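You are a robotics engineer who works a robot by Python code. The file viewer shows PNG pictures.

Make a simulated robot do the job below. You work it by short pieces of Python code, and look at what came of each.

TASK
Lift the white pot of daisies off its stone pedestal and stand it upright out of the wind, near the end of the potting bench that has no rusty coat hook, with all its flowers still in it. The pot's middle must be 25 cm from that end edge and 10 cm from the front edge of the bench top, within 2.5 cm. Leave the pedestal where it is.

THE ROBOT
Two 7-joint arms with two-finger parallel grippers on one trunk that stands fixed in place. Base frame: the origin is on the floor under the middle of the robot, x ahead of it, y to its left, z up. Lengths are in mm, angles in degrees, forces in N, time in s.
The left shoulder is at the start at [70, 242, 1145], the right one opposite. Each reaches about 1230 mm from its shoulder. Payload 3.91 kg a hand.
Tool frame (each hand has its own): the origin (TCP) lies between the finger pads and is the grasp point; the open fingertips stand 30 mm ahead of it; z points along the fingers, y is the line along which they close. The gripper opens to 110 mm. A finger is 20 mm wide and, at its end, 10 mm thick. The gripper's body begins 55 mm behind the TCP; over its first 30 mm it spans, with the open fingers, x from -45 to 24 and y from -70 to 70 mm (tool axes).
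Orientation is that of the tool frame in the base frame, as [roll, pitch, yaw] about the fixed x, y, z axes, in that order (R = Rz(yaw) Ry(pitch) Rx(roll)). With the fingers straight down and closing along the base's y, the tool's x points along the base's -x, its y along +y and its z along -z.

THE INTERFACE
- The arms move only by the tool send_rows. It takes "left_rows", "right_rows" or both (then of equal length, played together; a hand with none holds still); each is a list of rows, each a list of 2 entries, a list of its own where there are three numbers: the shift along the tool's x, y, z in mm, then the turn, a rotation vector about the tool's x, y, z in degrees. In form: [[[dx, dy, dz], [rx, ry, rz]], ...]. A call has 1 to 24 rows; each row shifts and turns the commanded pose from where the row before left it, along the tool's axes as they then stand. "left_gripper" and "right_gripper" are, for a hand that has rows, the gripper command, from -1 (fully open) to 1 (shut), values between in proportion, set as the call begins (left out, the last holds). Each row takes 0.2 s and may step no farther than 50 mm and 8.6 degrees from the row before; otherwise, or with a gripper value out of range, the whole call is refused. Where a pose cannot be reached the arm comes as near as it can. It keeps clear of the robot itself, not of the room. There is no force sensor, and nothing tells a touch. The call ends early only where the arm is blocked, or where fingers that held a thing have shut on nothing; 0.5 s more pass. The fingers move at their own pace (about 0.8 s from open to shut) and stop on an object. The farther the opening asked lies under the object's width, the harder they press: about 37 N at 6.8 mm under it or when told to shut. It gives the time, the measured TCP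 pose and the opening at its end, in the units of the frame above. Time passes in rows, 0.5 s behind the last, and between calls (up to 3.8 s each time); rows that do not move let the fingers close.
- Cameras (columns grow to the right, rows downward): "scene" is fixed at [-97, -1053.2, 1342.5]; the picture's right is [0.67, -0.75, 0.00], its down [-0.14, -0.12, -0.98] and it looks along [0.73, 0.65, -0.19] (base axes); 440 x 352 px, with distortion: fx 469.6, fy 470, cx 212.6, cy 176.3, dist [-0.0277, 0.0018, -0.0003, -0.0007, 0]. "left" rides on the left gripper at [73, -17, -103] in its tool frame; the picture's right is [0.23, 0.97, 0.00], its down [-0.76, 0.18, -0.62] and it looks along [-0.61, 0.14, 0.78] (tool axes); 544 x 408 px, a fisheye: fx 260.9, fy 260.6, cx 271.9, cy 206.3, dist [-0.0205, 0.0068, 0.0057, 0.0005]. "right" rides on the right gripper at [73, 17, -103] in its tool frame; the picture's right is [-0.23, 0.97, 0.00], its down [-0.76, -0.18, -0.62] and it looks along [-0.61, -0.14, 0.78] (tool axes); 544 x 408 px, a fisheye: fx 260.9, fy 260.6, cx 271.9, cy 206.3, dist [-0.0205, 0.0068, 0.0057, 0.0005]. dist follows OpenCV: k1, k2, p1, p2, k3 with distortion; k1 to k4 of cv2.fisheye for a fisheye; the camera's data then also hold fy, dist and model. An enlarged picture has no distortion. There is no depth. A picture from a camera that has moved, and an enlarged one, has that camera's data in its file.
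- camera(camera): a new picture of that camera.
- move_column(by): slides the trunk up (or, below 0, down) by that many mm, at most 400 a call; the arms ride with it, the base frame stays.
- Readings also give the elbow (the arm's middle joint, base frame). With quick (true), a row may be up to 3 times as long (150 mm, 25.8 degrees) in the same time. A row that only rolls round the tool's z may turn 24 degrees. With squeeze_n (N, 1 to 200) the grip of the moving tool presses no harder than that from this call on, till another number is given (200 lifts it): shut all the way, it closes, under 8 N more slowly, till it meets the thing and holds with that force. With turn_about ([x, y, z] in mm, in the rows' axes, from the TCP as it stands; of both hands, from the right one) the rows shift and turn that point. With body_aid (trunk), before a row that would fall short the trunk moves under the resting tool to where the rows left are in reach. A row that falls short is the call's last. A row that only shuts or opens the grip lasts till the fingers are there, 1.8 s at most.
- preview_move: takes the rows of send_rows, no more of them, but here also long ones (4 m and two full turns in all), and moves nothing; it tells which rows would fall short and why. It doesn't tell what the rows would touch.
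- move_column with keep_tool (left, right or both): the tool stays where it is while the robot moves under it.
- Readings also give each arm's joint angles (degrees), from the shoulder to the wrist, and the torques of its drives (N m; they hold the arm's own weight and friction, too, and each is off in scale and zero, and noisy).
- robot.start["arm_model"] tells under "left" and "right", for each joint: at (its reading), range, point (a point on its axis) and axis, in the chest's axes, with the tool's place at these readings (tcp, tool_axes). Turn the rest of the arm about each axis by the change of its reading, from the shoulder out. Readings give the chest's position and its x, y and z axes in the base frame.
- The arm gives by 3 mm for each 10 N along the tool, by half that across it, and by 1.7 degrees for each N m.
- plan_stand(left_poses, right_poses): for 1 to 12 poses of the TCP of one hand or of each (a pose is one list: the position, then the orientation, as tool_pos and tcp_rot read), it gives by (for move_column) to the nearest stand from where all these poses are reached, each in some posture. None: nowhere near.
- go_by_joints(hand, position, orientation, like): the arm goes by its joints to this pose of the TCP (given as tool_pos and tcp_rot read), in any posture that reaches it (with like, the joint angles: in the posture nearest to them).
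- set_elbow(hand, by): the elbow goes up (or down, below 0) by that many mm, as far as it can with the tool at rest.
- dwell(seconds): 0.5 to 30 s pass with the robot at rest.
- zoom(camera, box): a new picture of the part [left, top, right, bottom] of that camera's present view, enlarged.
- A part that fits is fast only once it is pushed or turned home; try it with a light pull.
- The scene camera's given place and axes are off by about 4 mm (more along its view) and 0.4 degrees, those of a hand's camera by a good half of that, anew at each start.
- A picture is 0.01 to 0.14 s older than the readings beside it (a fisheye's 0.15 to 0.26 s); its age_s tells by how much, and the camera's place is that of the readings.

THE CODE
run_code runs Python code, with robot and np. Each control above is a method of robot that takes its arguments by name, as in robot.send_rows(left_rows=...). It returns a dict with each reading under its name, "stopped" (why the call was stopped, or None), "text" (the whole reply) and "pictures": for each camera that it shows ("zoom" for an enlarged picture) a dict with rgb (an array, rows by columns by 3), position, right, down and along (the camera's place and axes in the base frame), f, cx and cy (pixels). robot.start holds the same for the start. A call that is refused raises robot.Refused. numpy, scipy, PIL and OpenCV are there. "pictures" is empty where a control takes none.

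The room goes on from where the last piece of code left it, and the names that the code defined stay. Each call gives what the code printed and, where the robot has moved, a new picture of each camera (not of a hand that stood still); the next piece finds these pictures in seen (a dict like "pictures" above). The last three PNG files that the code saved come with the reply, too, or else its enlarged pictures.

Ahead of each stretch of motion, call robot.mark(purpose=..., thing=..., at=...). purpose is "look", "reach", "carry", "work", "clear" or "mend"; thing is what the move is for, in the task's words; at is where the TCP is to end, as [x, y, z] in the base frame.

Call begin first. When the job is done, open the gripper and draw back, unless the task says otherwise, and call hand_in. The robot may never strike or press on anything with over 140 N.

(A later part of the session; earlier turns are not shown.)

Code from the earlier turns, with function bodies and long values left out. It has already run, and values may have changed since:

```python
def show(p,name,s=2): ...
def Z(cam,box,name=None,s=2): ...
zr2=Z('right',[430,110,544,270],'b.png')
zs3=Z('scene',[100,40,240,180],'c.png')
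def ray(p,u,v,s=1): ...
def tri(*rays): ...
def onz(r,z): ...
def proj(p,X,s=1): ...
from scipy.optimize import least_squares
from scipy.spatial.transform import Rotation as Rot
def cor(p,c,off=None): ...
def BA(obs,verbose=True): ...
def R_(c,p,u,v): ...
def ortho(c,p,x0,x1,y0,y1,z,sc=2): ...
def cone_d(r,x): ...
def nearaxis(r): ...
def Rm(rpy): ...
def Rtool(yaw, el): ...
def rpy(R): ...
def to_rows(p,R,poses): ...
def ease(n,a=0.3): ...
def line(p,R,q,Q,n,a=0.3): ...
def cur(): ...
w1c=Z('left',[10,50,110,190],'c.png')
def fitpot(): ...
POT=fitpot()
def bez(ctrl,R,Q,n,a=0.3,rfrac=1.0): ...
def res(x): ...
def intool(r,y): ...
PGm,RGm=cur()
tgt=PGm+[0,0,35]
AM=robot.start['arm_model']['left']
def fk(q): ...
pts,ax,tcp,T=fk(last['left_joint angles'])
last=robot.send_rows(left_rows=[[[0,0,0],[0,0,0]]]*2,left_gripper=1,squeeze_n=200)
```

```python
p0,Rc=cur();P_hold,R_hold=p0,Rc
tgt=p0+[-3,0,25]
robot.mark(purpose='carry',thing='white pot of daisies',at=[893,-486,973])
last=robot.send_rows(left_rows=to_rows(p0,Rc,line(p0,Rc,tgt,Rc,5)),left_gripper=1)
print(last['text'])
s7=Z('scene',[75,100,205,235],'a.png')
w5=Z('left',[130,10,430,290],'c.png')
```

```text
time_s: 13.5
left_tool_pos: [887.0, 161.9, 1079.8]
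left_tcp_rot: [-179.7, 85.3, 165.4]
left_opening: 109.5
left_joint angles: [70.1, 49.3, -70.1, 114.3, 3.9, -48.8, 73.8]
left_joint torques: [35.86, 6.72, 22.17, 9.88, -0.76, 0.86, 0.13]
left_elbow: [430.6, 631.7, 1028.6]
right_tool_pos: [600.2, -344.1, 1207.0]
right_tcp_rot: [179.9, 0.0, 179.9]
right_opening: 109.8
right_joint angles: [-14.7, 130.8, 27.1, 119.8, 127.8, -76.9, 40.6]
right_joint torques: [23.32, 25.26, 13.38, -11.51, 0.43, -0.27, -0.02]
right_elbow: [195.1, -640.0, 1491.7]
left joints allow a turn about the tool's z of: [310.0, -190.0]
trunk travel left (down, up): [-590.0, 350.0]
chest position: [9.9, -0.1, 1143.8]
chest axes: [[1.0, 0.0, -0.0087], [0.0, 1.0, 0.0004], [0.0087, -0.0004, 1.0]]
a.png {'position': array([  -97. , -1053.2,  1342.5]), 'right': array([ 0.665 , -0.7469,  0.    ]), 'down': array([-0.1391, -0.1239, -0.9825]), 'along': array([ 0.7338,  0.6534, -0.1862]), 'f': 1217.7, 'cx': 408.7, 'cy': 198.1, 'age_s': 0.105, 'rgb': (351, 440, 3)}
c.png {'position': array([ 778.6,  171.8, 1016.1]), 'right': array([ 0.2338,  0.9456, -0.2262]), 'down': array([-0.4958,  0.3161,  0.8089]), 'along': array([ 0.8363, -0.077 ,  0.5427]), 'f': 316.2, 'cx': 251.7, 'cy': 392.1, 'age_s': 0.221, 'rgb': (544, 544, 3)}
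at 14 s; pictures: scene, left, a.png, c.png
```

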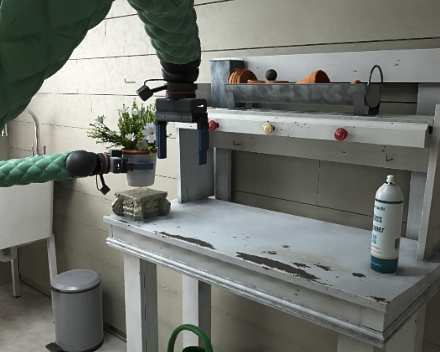

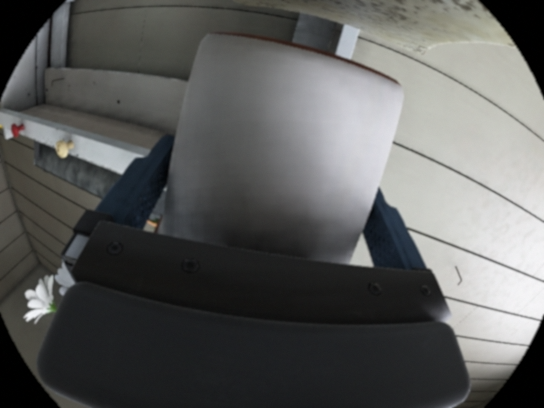

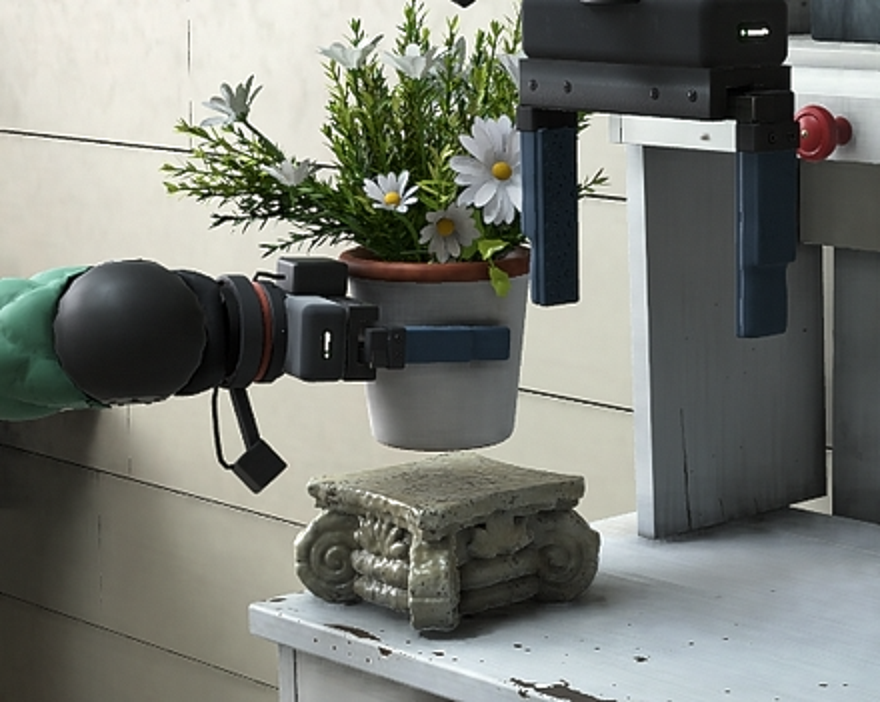

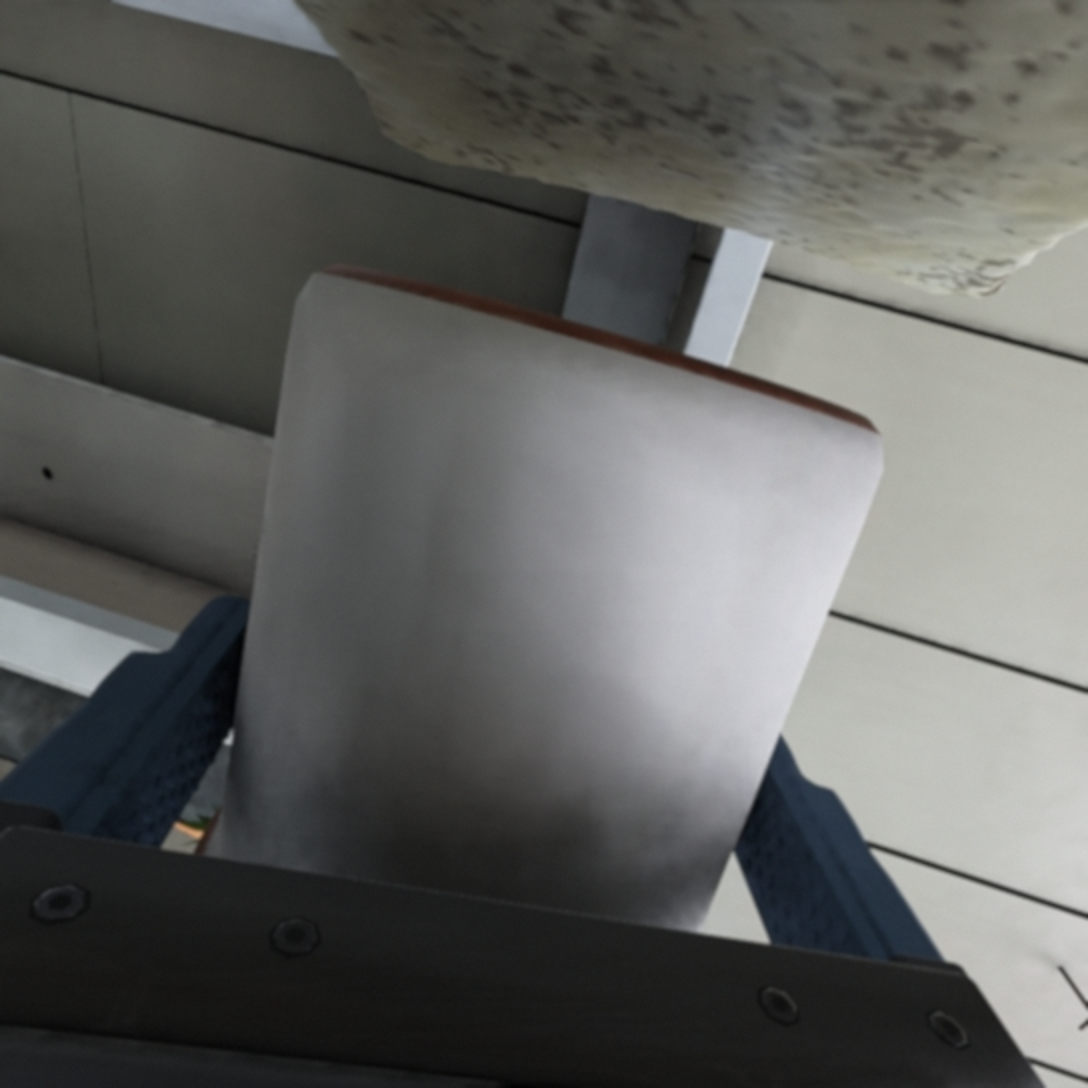

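```python
zq=dict(zr2);zq.update(f=273.2,cx=-42.1,cy=-42.1)
print('sprig',tri(R_('s',zs3,451,512),R_('r',zq,728,194)))
print('daisy',tri(R_('s',zs3,478,426),R_('r',zq,824,311)))
print('red knob',tri(R_('s',zs3,645,430),(np.array([1045.,0,1215]),np.array([0,1.,0]))))
p0,Rc=cur()
RP=Rtool(-15,-3.7)
PP=np.array([892.5,-485.7,972.])
above=PP+[0,0,18]
def sm(t): t=np.clip(t,0,1);return t*t*(3-2*t)
path=[]
rv=Rot.from_matrix(Rc.T@RP).as_rotvec()
for s in ease(24,0.25):
    q=p0+(above-p0)*s
    q[2]=p0[2]+(above[2]-p0[2])*sm((s-0.18)/0.7)
    q[0]-=30*min(sm(s/0.22),sm((1-s)/0.4))
    path.append((q,Rc@Rot.from_rotvec(rv*s).as_matrix()))
print(np.array([q for q,_ in path]).round())
rows=to_rows(p0,Rc,path)
print(robot.preview_move(left_rows=rows)['text'])
```

```text
sprig (array([ 986.4,   92.9, 1151. ]), [0.4, 0.4])
daisy (array([1036.9,  119.7, 1203. ]), [1.1, 1.1])
red knob (array([1044.7,  -29.8, 1212.2]), [2.8, 2.8])
[[ 887.  159. 1080.]
 [ 886.  150. 1080.]
 [ 884.  135. 1080.]
 [ 879.  114. 1080.]
 [ 871.   87. 1080.]
 [ 862.   54. 1080.]
 [ 858.   18. 1079.]
 [ 859.  -18. 1075.]
 [ 859.  -54. 1069.]
 [ 859.  -90. 1061.]
 [ 859. -126. 1051.]
 [ 860. -162. 1041.]
 [ 860. -198. 1030.]
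 [ 860. -234. 1020.]
 [ 863. -270. 1010.]
 [ 868. -306. 1002.]
 [ 874. -342.  995.]
 [ 880. -378.  991.]
 [ 886. -411.  990.]
 [ 889. -438.  990.]
 [ 891. -459.  990.]
 [ 892. -474.  990.]
 [ 892. -483.  990.]
 [ 892. -486.  990.]]
every row is in reach
at 14 s; pictures: scene
```

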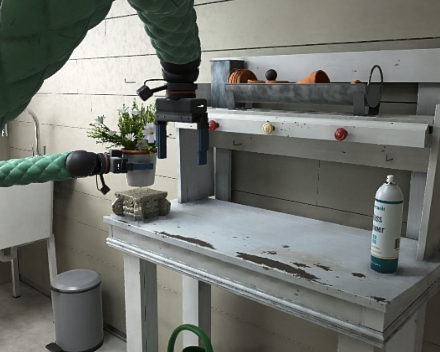

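```python
path=[]
for s in ease(24,0.25):
    q=p0+(above-p0)*s
    q[2]=p0[2]+(above[2]-p0[2])*sm((s-0.18)/0.7)
    q[0]-=48*min(np.sin(min(1,s/0.25)*np.pi/2),sm((1-s)/0.42))
    path.append((q,Rc@Rot.from_rotvec(rv*s).as_matrix()))
robot.mark(purpose='carry',thing='white pot of daisies',at=PP.tolist())
last=robot.send_rows(left_rows=to_rows(p0,Rc,path),left_gripper=1)
print(last['text'])
s8=Z('scene',[220,130,420,320],'a.png')
r8=Z('right',[170,150,310,270],'b.png')
w8=Z('left',[130,10,430,290],'c.png')
```

```text
time_s: 19.4
left_tool_pos: [894.6, -487.0, 992.4]
left_tcp_rot: [178.8, 86.9, 163.8]
left_opening: 109.5
left_joint angles: [71.1, -17.4, -80.0, 61.3, -18.2, -61.5, 83.6]
left_joint torques: [40.22, -11.54, 17.48, 15.29, -1.36, 0.41, -0.11]
left_elbow: [550.2, 43.0, 986.8]
right_tool_pos: [601.0, -344.7, 1207.1]
right_tcp_rot: [179.9, 0.1, 179.9]
right_opening: 109.8
right_joint angles: [-14.8, 131.4, 27.5, 119.9, 128.1, -76.8, 41.1]
right_joint torques: [22.94, 25.44, 13.03, -11.41, 0.3, -0.16, -0.05]
right_elbow: [196.9, -637.4, 1494.5]
left joints allow a turn about the tool's z of: [140.0, -50.0]
trunk travel left (down, up): [-590.0, 350.0]
chest position: [10.7, -6.8, 1143.9]
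chest axes: [[1.0, 0.0, -0.0094], [0.0, 1.0, 0.0059], [0.0094, -0.0059, 0.9999]]
a.png {'position': array([  -97. , -1053.2,  1342.5]), 'right': array([ 0.665 , -0.7469,  0.    ]), 'down': array([-0.1391, -0.1239, -0.9825]), 'along': array([ 0.7338,  0.6534, -0.1862]), 'f': 860.6, 'cx': 21.3, 'cy': 85.1, 'age_s': 0.109, 'rgb': (351, 440, 3)}
b.png {'position': array([ 528.2, -326.8, 1309.7]), 'right': array([0.2287, 0.9735, 0.    ]), 'down': array([ 0.7628, -0.1792,  0.6213]), 'along': array([ 0.6048, -0.1421, -0.7836]), 'f': 949.1, 'cx': 401.1, 'cy': 256.6, 'age_s': 0.198, 'rgb': (544, 544, 3)}
c.png {'position': array([ 787.2, -473.3,  925.3]), 'right': array([ 0.2396,  0.9439, -0.2275]), 'down': array([-0.5171,  0.3224,  0.7929]), 'along': array([ 0.8218, -0.0724,  0.5652]), 'f': 316.2, 'cx': 251.7, 'cy': 392.1, 'age_s': 0.225, 'rgb': (544, 544, 3)}
at 19 s; pictures: scene, left, a.png, b.png, c.png
```

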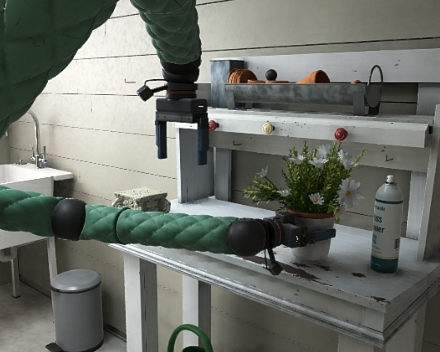

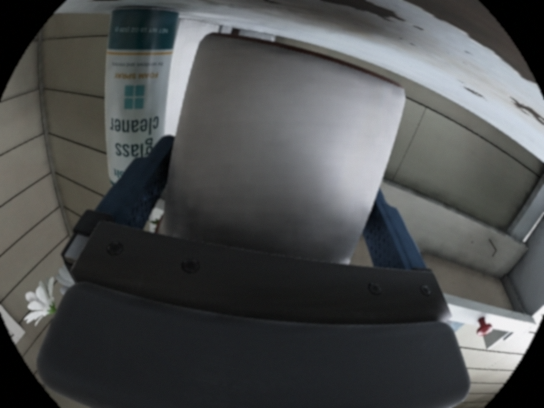

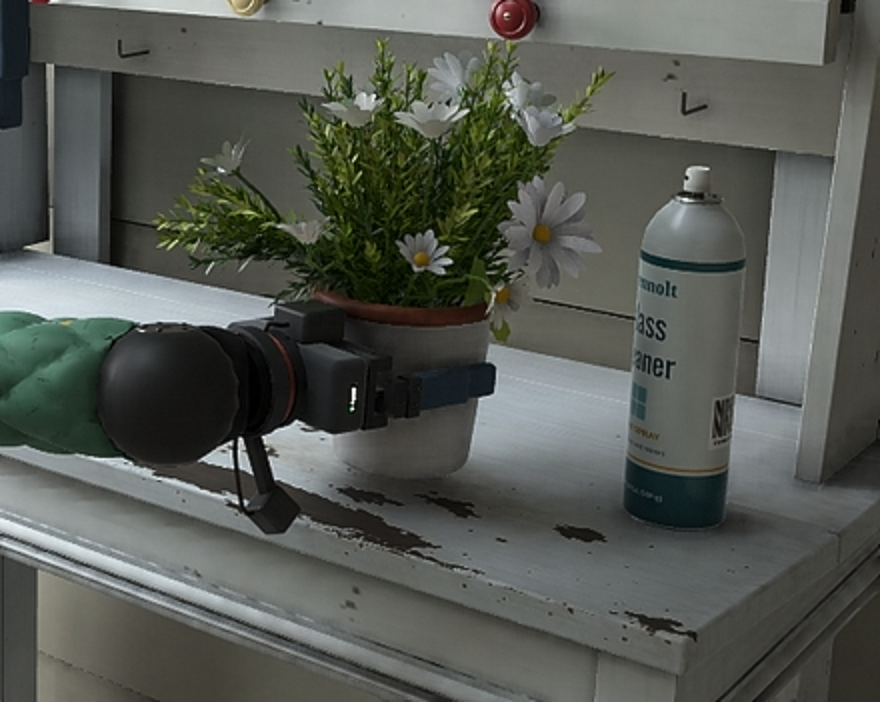

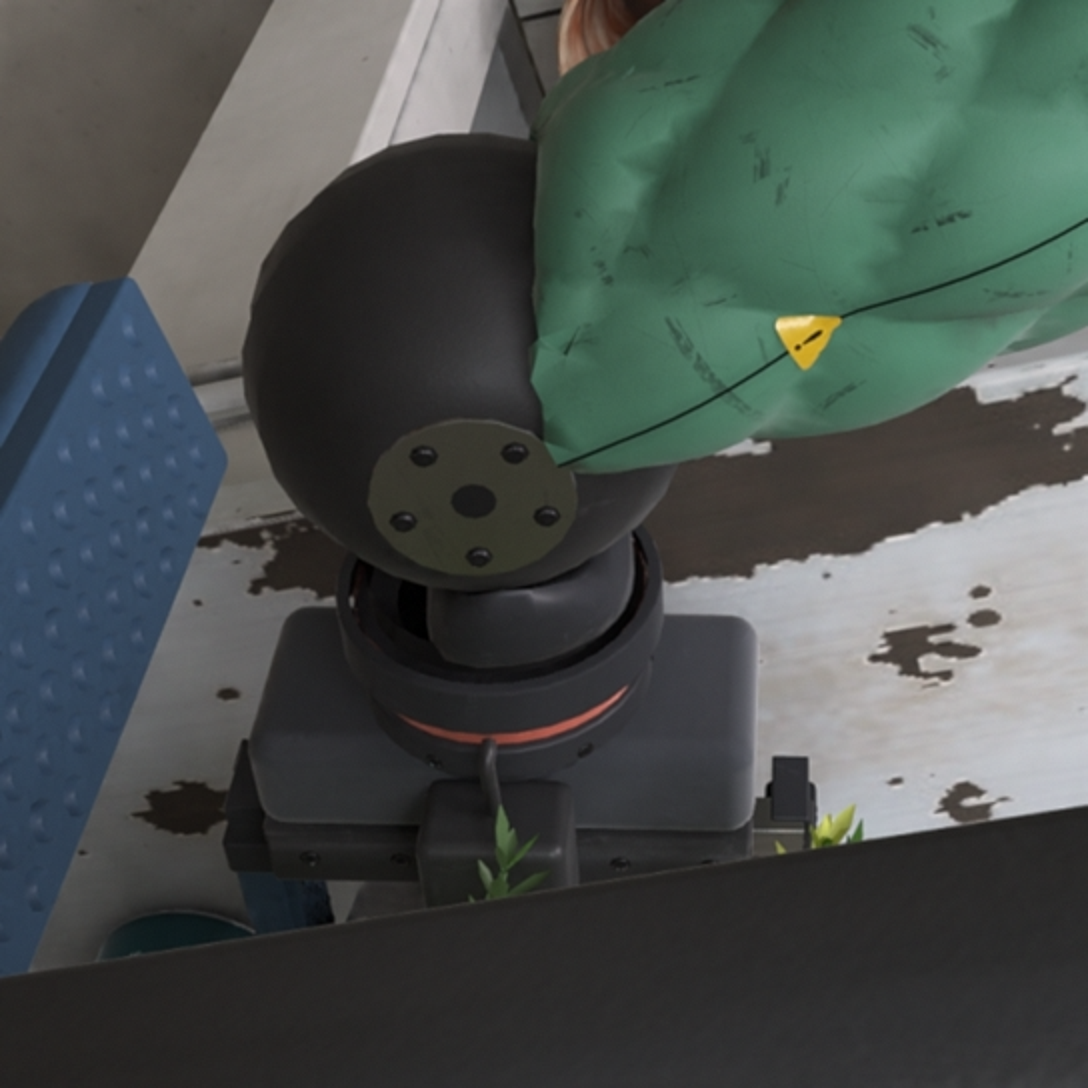

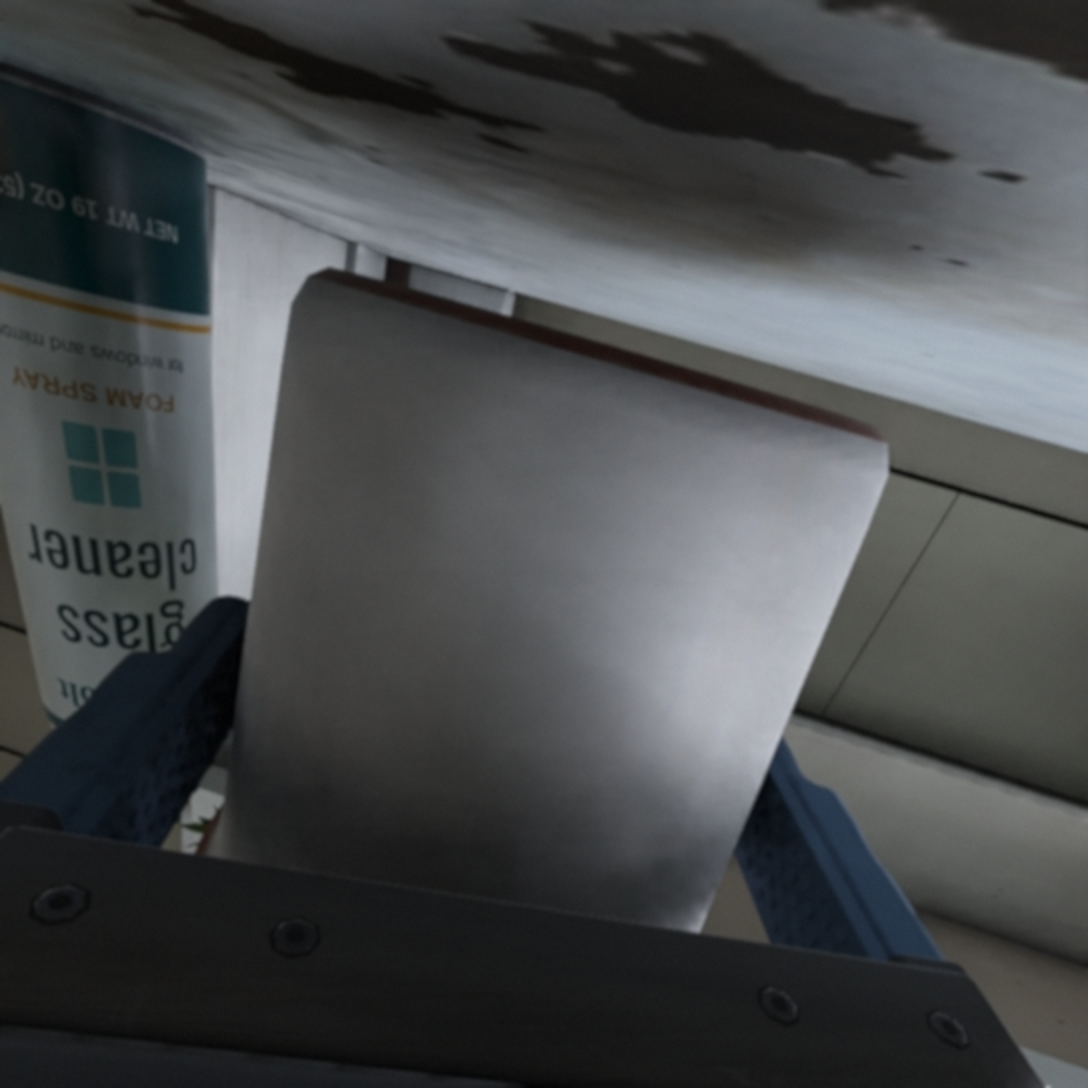

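```python
p0,Rc=cur()
tgt=p0+[-1,0,-22]
robot.mark(purpose='carry',thing='white pot of daisies',at=tgt.round(1).tolist())
last=robot.send_rows(left_rows=to_rows(p0,Rc,line(p0,Rc,tgt,Rc,6)),left_gripper=1)
print(last['text'])
s9=Z('scene',[255,195,355,285],'a.png')
w9=Z('left',[130,10,430,290],'c.png')
```

```text
time_s: 20.8
left_tool_pos: [893.6, -485.6, 971.7]
left_tcp_rot: [179.4, 87.1, 164.3]
left_opening: 109.5
left_joint angles: [69.7, -17.5, -80.5, 60.6, -19.9, -60.9, 84.8]
left_joint torques: [39.11, -11.09, 16.16, 14.1, -0.78, 0.35, -0.04]
left_elbow: [544.5, 43.8, 974.0]
right_tool_pos: [600.8, -344.9, 1207.2]
right_tcp_rot: [179.9, 0.1, 179.9]
right_opening: 109.8
right_joint angles: [-14.8, 131.4, 27.5, 119.9, 128.1, -76.8, 41.1]
right_joint torques: [23.1, 25.4, 13.08, -11.3, 0.29, -0.09, 0.01]
right_elbow: [195.8, -638.4, 1491.8]
left joints allow a turn about the tool's z of: [290.0, -50.0]
trunk travel left (down, up): [-590.0, 350.0]
chest position: [10.6, -6.9, 1143.9]
chest axes: [[1.0, 0.0, -0.0092], [0.0, 1.0, 0.006], [0.0092, -0.006, 0.9999]]
a.png {'position': array([  -97. , -1053.2,  1342.5]), 'right': array([ 0.665 , -0.7469,  0.    ]), 'down': array([-0.1391, -0.1239, -0.9825]), 'along': array([ 0.7338,  0.6534, -0.1862]), 'f': 1820.9, 'cx': -139.9, 'cy': -72.6, 'age_s': 0.102, 'rgb': (351, 440, 3)}
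c.png {'position': array([ 787. , -473. ,  904.5]), 'right': array([ 0.2423,  0.9432, -0.227 ]), 'down': array([-0.5177,  0.3237,  0.792 ]), 'along': array([ 0.8205, -0.0744,  0.5668]), 'f': 316.2, 'cx': 251.7, 'cy': 392.1, 'age_s': 0.218, 'rgb': (544, 544, 3)}
at 21 s; pictures: scene, left, a.png, c.png
```

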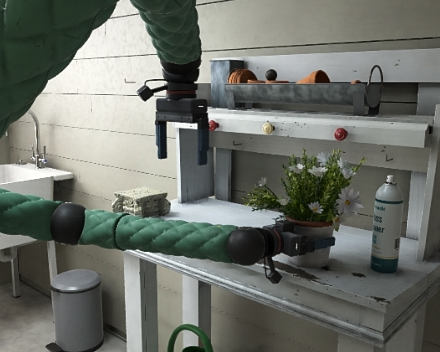

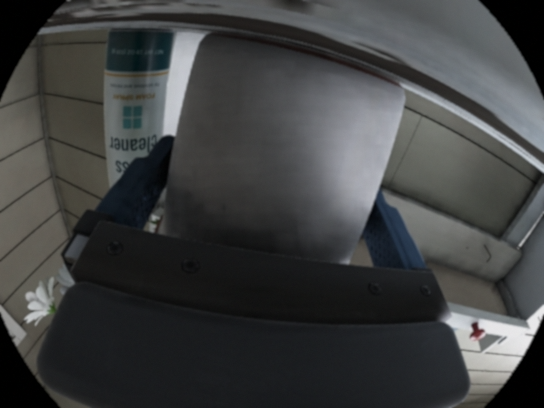

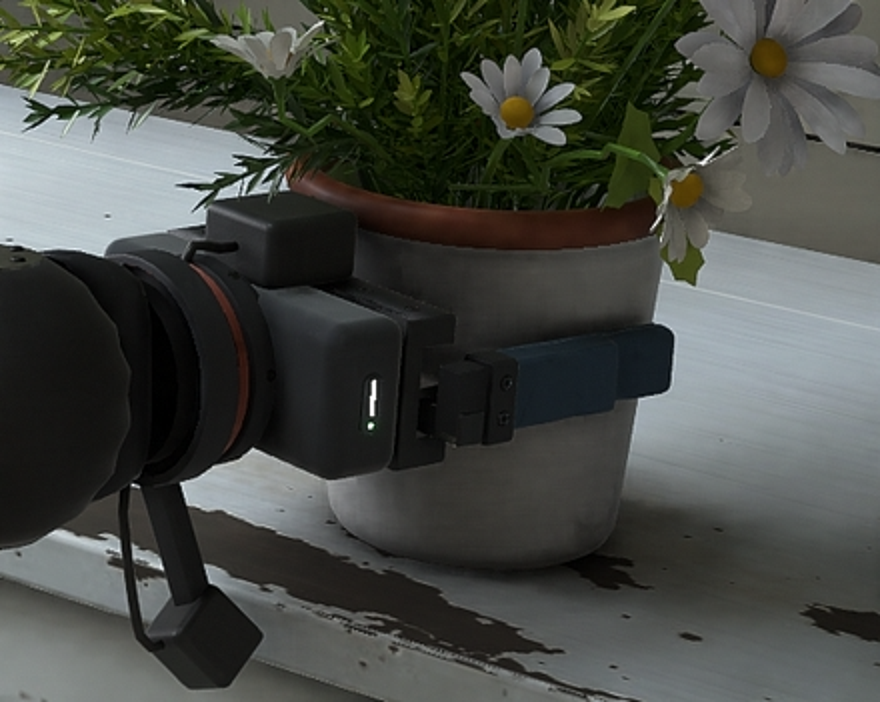

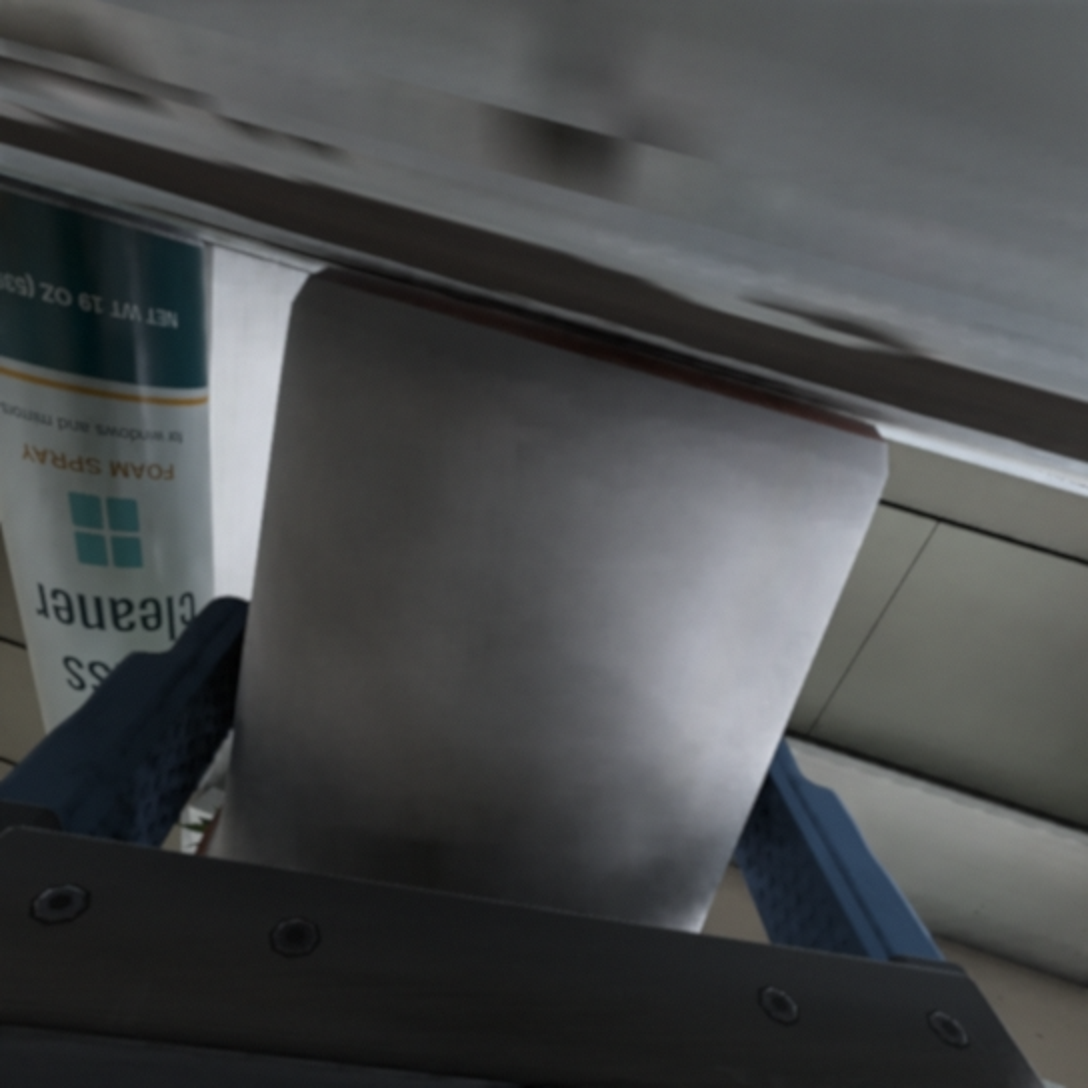

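```python
def potfit(rs,zb=900):
    f=least_squares(lambda x:[cone_d(r,[x[0],x[1],POT[2]+POT[3]*(981-zb),POT[3]])[0] for r in rs],[905,-488],diff_step=1e-4)
    print(f.x.round(1),f.fun.round(1));return f.x
X=potfit([R_('s',s9,*uv) for uv in [(328,482),(637,402),(659,290),(621,505)]]+[R_('l',w9,*uv) for uv in [(289,322),(254,590),(881,500),(790,722)]])
print('from front',X[0]-805.5,'from end (beside it / widest)',X[1]+735,X[1]+745)
```

```text
[ 908.6 -486.7] [-1.   0.7  1.4  1.5  0.7  0.5  2.5  2.8]
from front 103.09375708557127 from end (beside it / widest) 248.27156586885172 258.2715658688517
at 21 s; pictures: none, as the robot has not moved
```

```python
p0,Rc=cur()
h=Rc[:,2].copy();h[2]=0;h/=np.linalg.norm(h)
dz=[3,9,17,24,28,29,29,29,29,29,29,29,29]; db=[0,0,1,5,14,30,54,84,114,140,158,168,171]
path=[(p0-h*b-[0,0,z],Rc) for z,b in zip(dz,db)]
rows=to_rows(p0,Rc,path)
pv=robot.preview_move(left_rows=rows)['text'];print(pv)
if 'every row' in pv:
    robot.mark(purpose='clear',thing='white pot of daisies',at=path[-1][0].round(1).tolist())
    last=robot.send_rows(left_rows=[[[0,0,0],[0,0,0]]],left_gripper=-1)
    print(last['left_opening'],last['left_tool_pos'])
    if last['left_opening']>109.7:
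        last=robot.send_rows(left_rows=rows,left_gripper=-1)
    print(last['text'])
s10=Z('scene',[220,130,420,320],'a.png')
r10=Z('right',[170,150,310,270],'b.png')
s11=Z('scene',[100,140,190,230],'c.png')
```

```text
every row is in reach
109.8 [894.7, -485.7, 969.6]
time_s: 24.6
left_tool_pos: [727.1, -441.6, 943.3]
left_tcp_rot: [178.3, 87.0, 163.3]
left_opening: 109.8
left_joint angles: [63.3, -10.2, -85.2, 86.9, -23.1, -79.6, 82.0]
left_joint torques: [30.63, -11.49, 17.23, 14.09, -0.25, 0.35, -0.12]
left_elbow: [540.0, 112.0, 909.8]
right_tool_pos: [600.9, -344.9, 1207.2]
right_tcp_rot: [179.9, 0.1, 179.9]
right_opening: 109.8
right_joint angles: [-14.9, 131.4, 27.4, 119.7, 128.1, -76.8, 41.0]
right_joint torques: [23.09, 25.94, 13.13, -11.13, 0.36, -0.16, 0.02]
right_elbow: [196.3, -637.4, 1494.7]
left joints allow a turn about the tool's z of: [160.0, -80.0]
trunk travel left (down, up): [-590.0, 350.0]
chest position: [8.7, -5.9, 1144.0]
chest axes: [[1.0, 0.0001, -0.0081], [0.0, 1.0, 0.0052], [0.0081, -0.0052, 1.0]]
a.png {'position': array([  -97. , -1053.2,  1342.5]), 'right': array([ 0.665 , -0.7469,  0.    ]), 'down': array([-0.1391, -0.1239, -0.9825]), 'along': array([ 0.7338,  0.6534, -0.1862]), 'f': 860.6, 'cx': 21.3, 'cy': 85.1, 'age_s': 0.1, 'rgb': (351, 440, 3)}
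b.png {'position': array([ 528.1, -327. , 1309.7]), 'right': array([0.2288, 0.9735, 0.0002]), 'down': array([ 0.7627, -0.1794,  0.6214]), 'along': array([ 0.6049, -0.142 , -0.7835]), 'f': 949.1, 'cx': 401.1, 'cy': 256.6, 'age_s': 0.189, 'rgb': (544, 544, 3)}
c.png {'position': array([  -97. , -1053.2,  1342.5]), 'right': array([ 0.665 , -0.7469,  0.    ]), 'down': array([-0.1391, -0.1239, -0.9825]), 'along': array([ 0.7338,  0.6534, -0.1862]), 'f': 1827.7, 'cx': 483.3, 'cy': 141.3, 'age_s': 0.1, 'rgb': (351, 440, 3)}
at 25 s; pictures: scene, left, a.png, b.png, c.png
```

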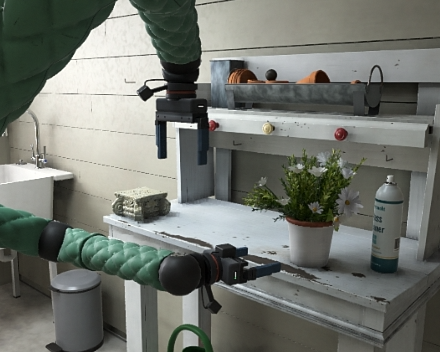

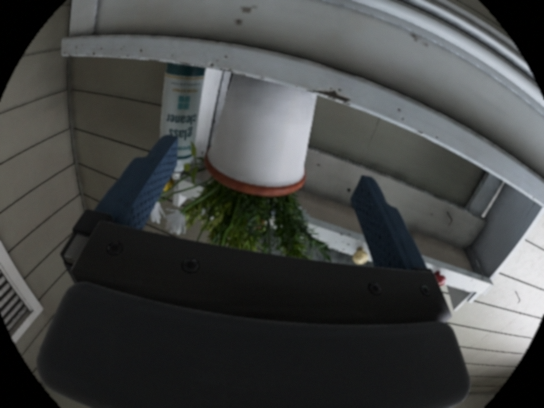

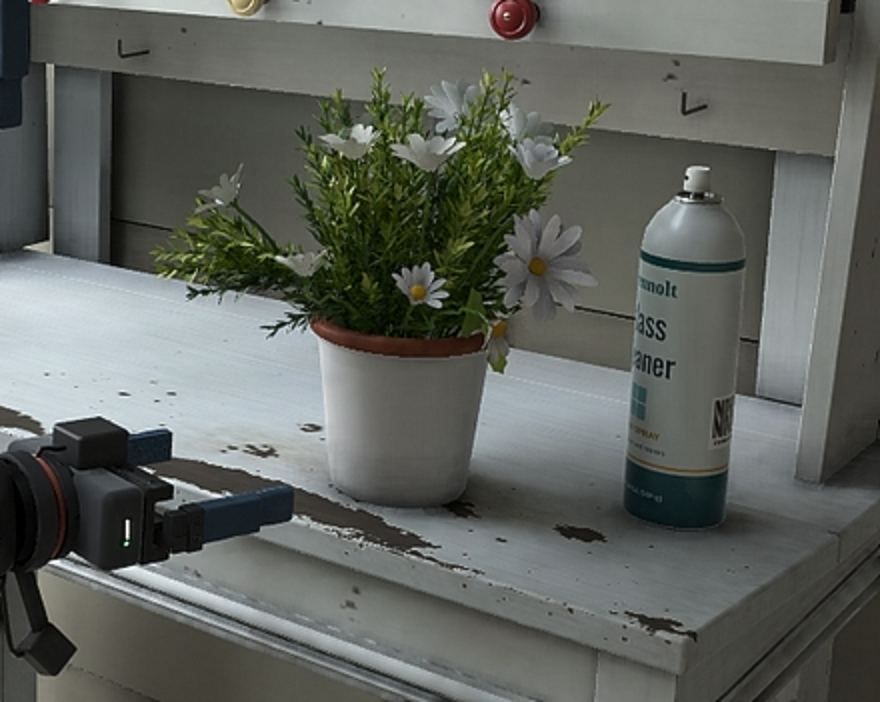

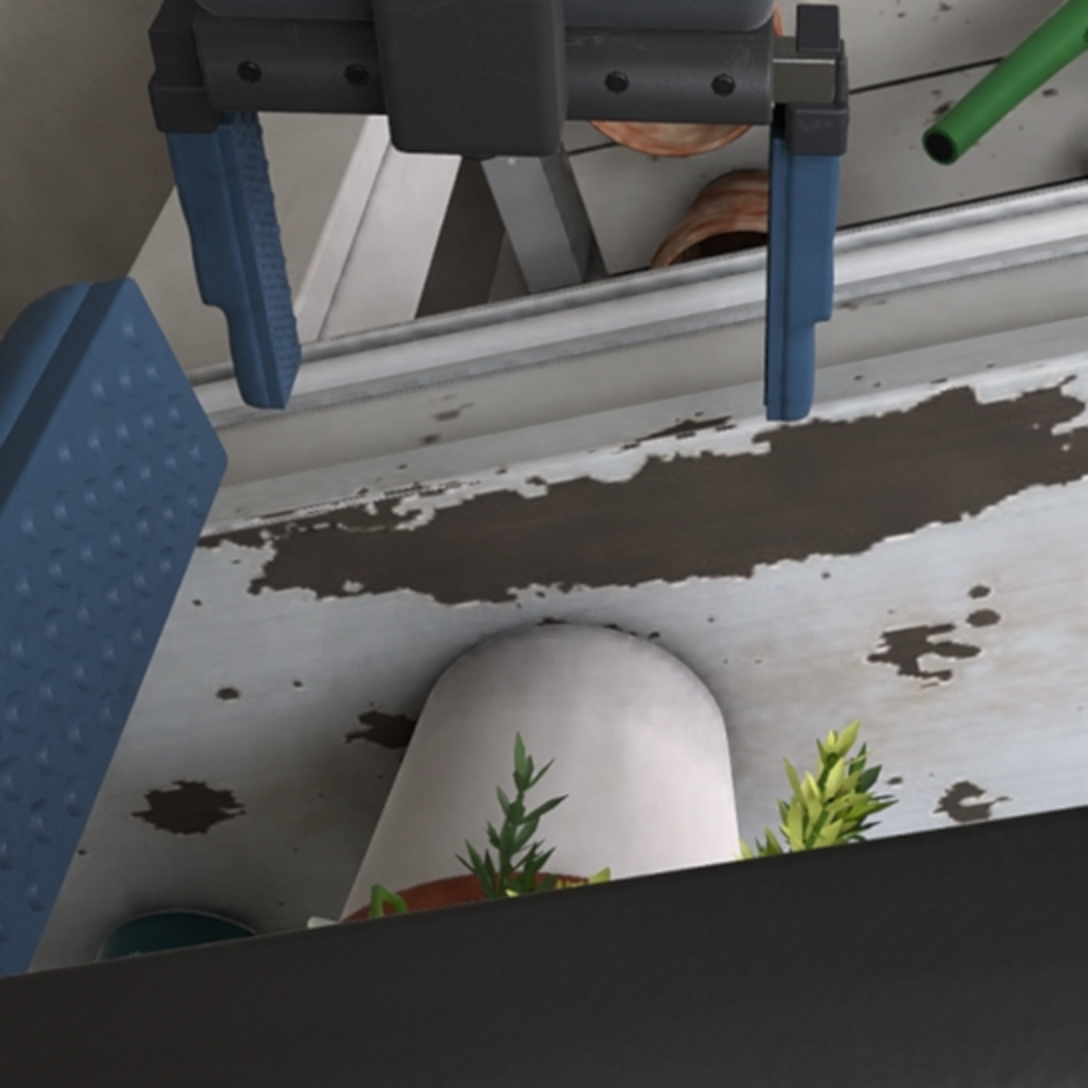

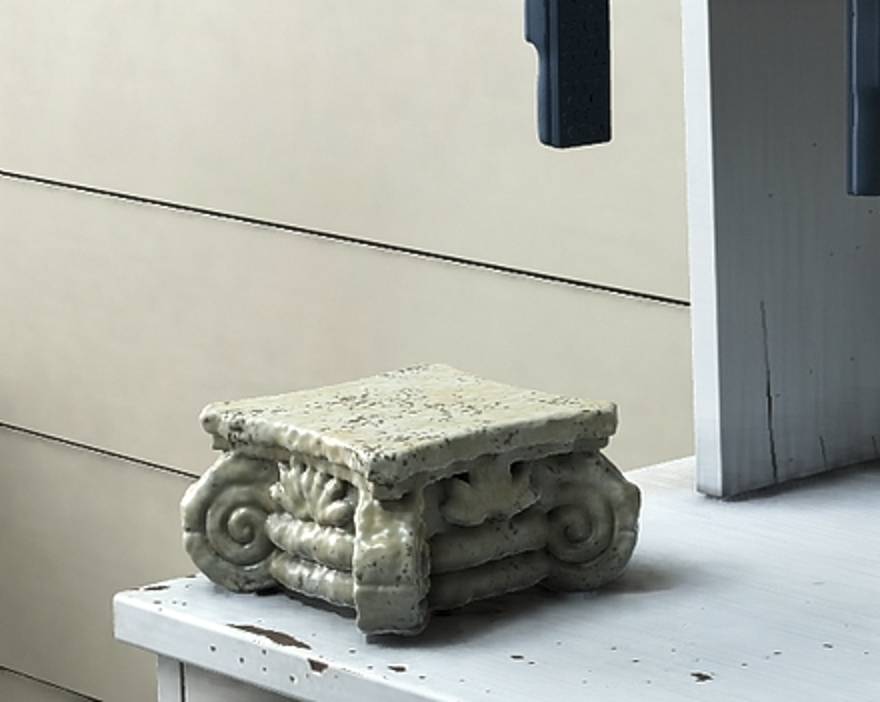

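```python
X=potfit([R_('s',s10,*uv) for uv in [(319,352),(329,470),(485,380),(469,475)]]+[R_('r',r10,*uv) for uv in [(408,748),(345,908),(728,750),(738,855)]])
print('from front',X[0]-805.5,'from end (front corner / beside it / widest)',X[1]+726,X[1]+735,X[1]+745)
```

```text
[ 906.9 -488.5] [ 0.4  0.5 -0.1  0.5 -0.4 -0.6 -0.3 -1. ]
from front 101.36392558736964 from end (front corner / beside it / widest) 237.450886966815 246.450886966815 256.450886966815
at 25 s; pictures: none, as the robot has not moved
```

Request:
hand_in()

```text
Handed in.
```

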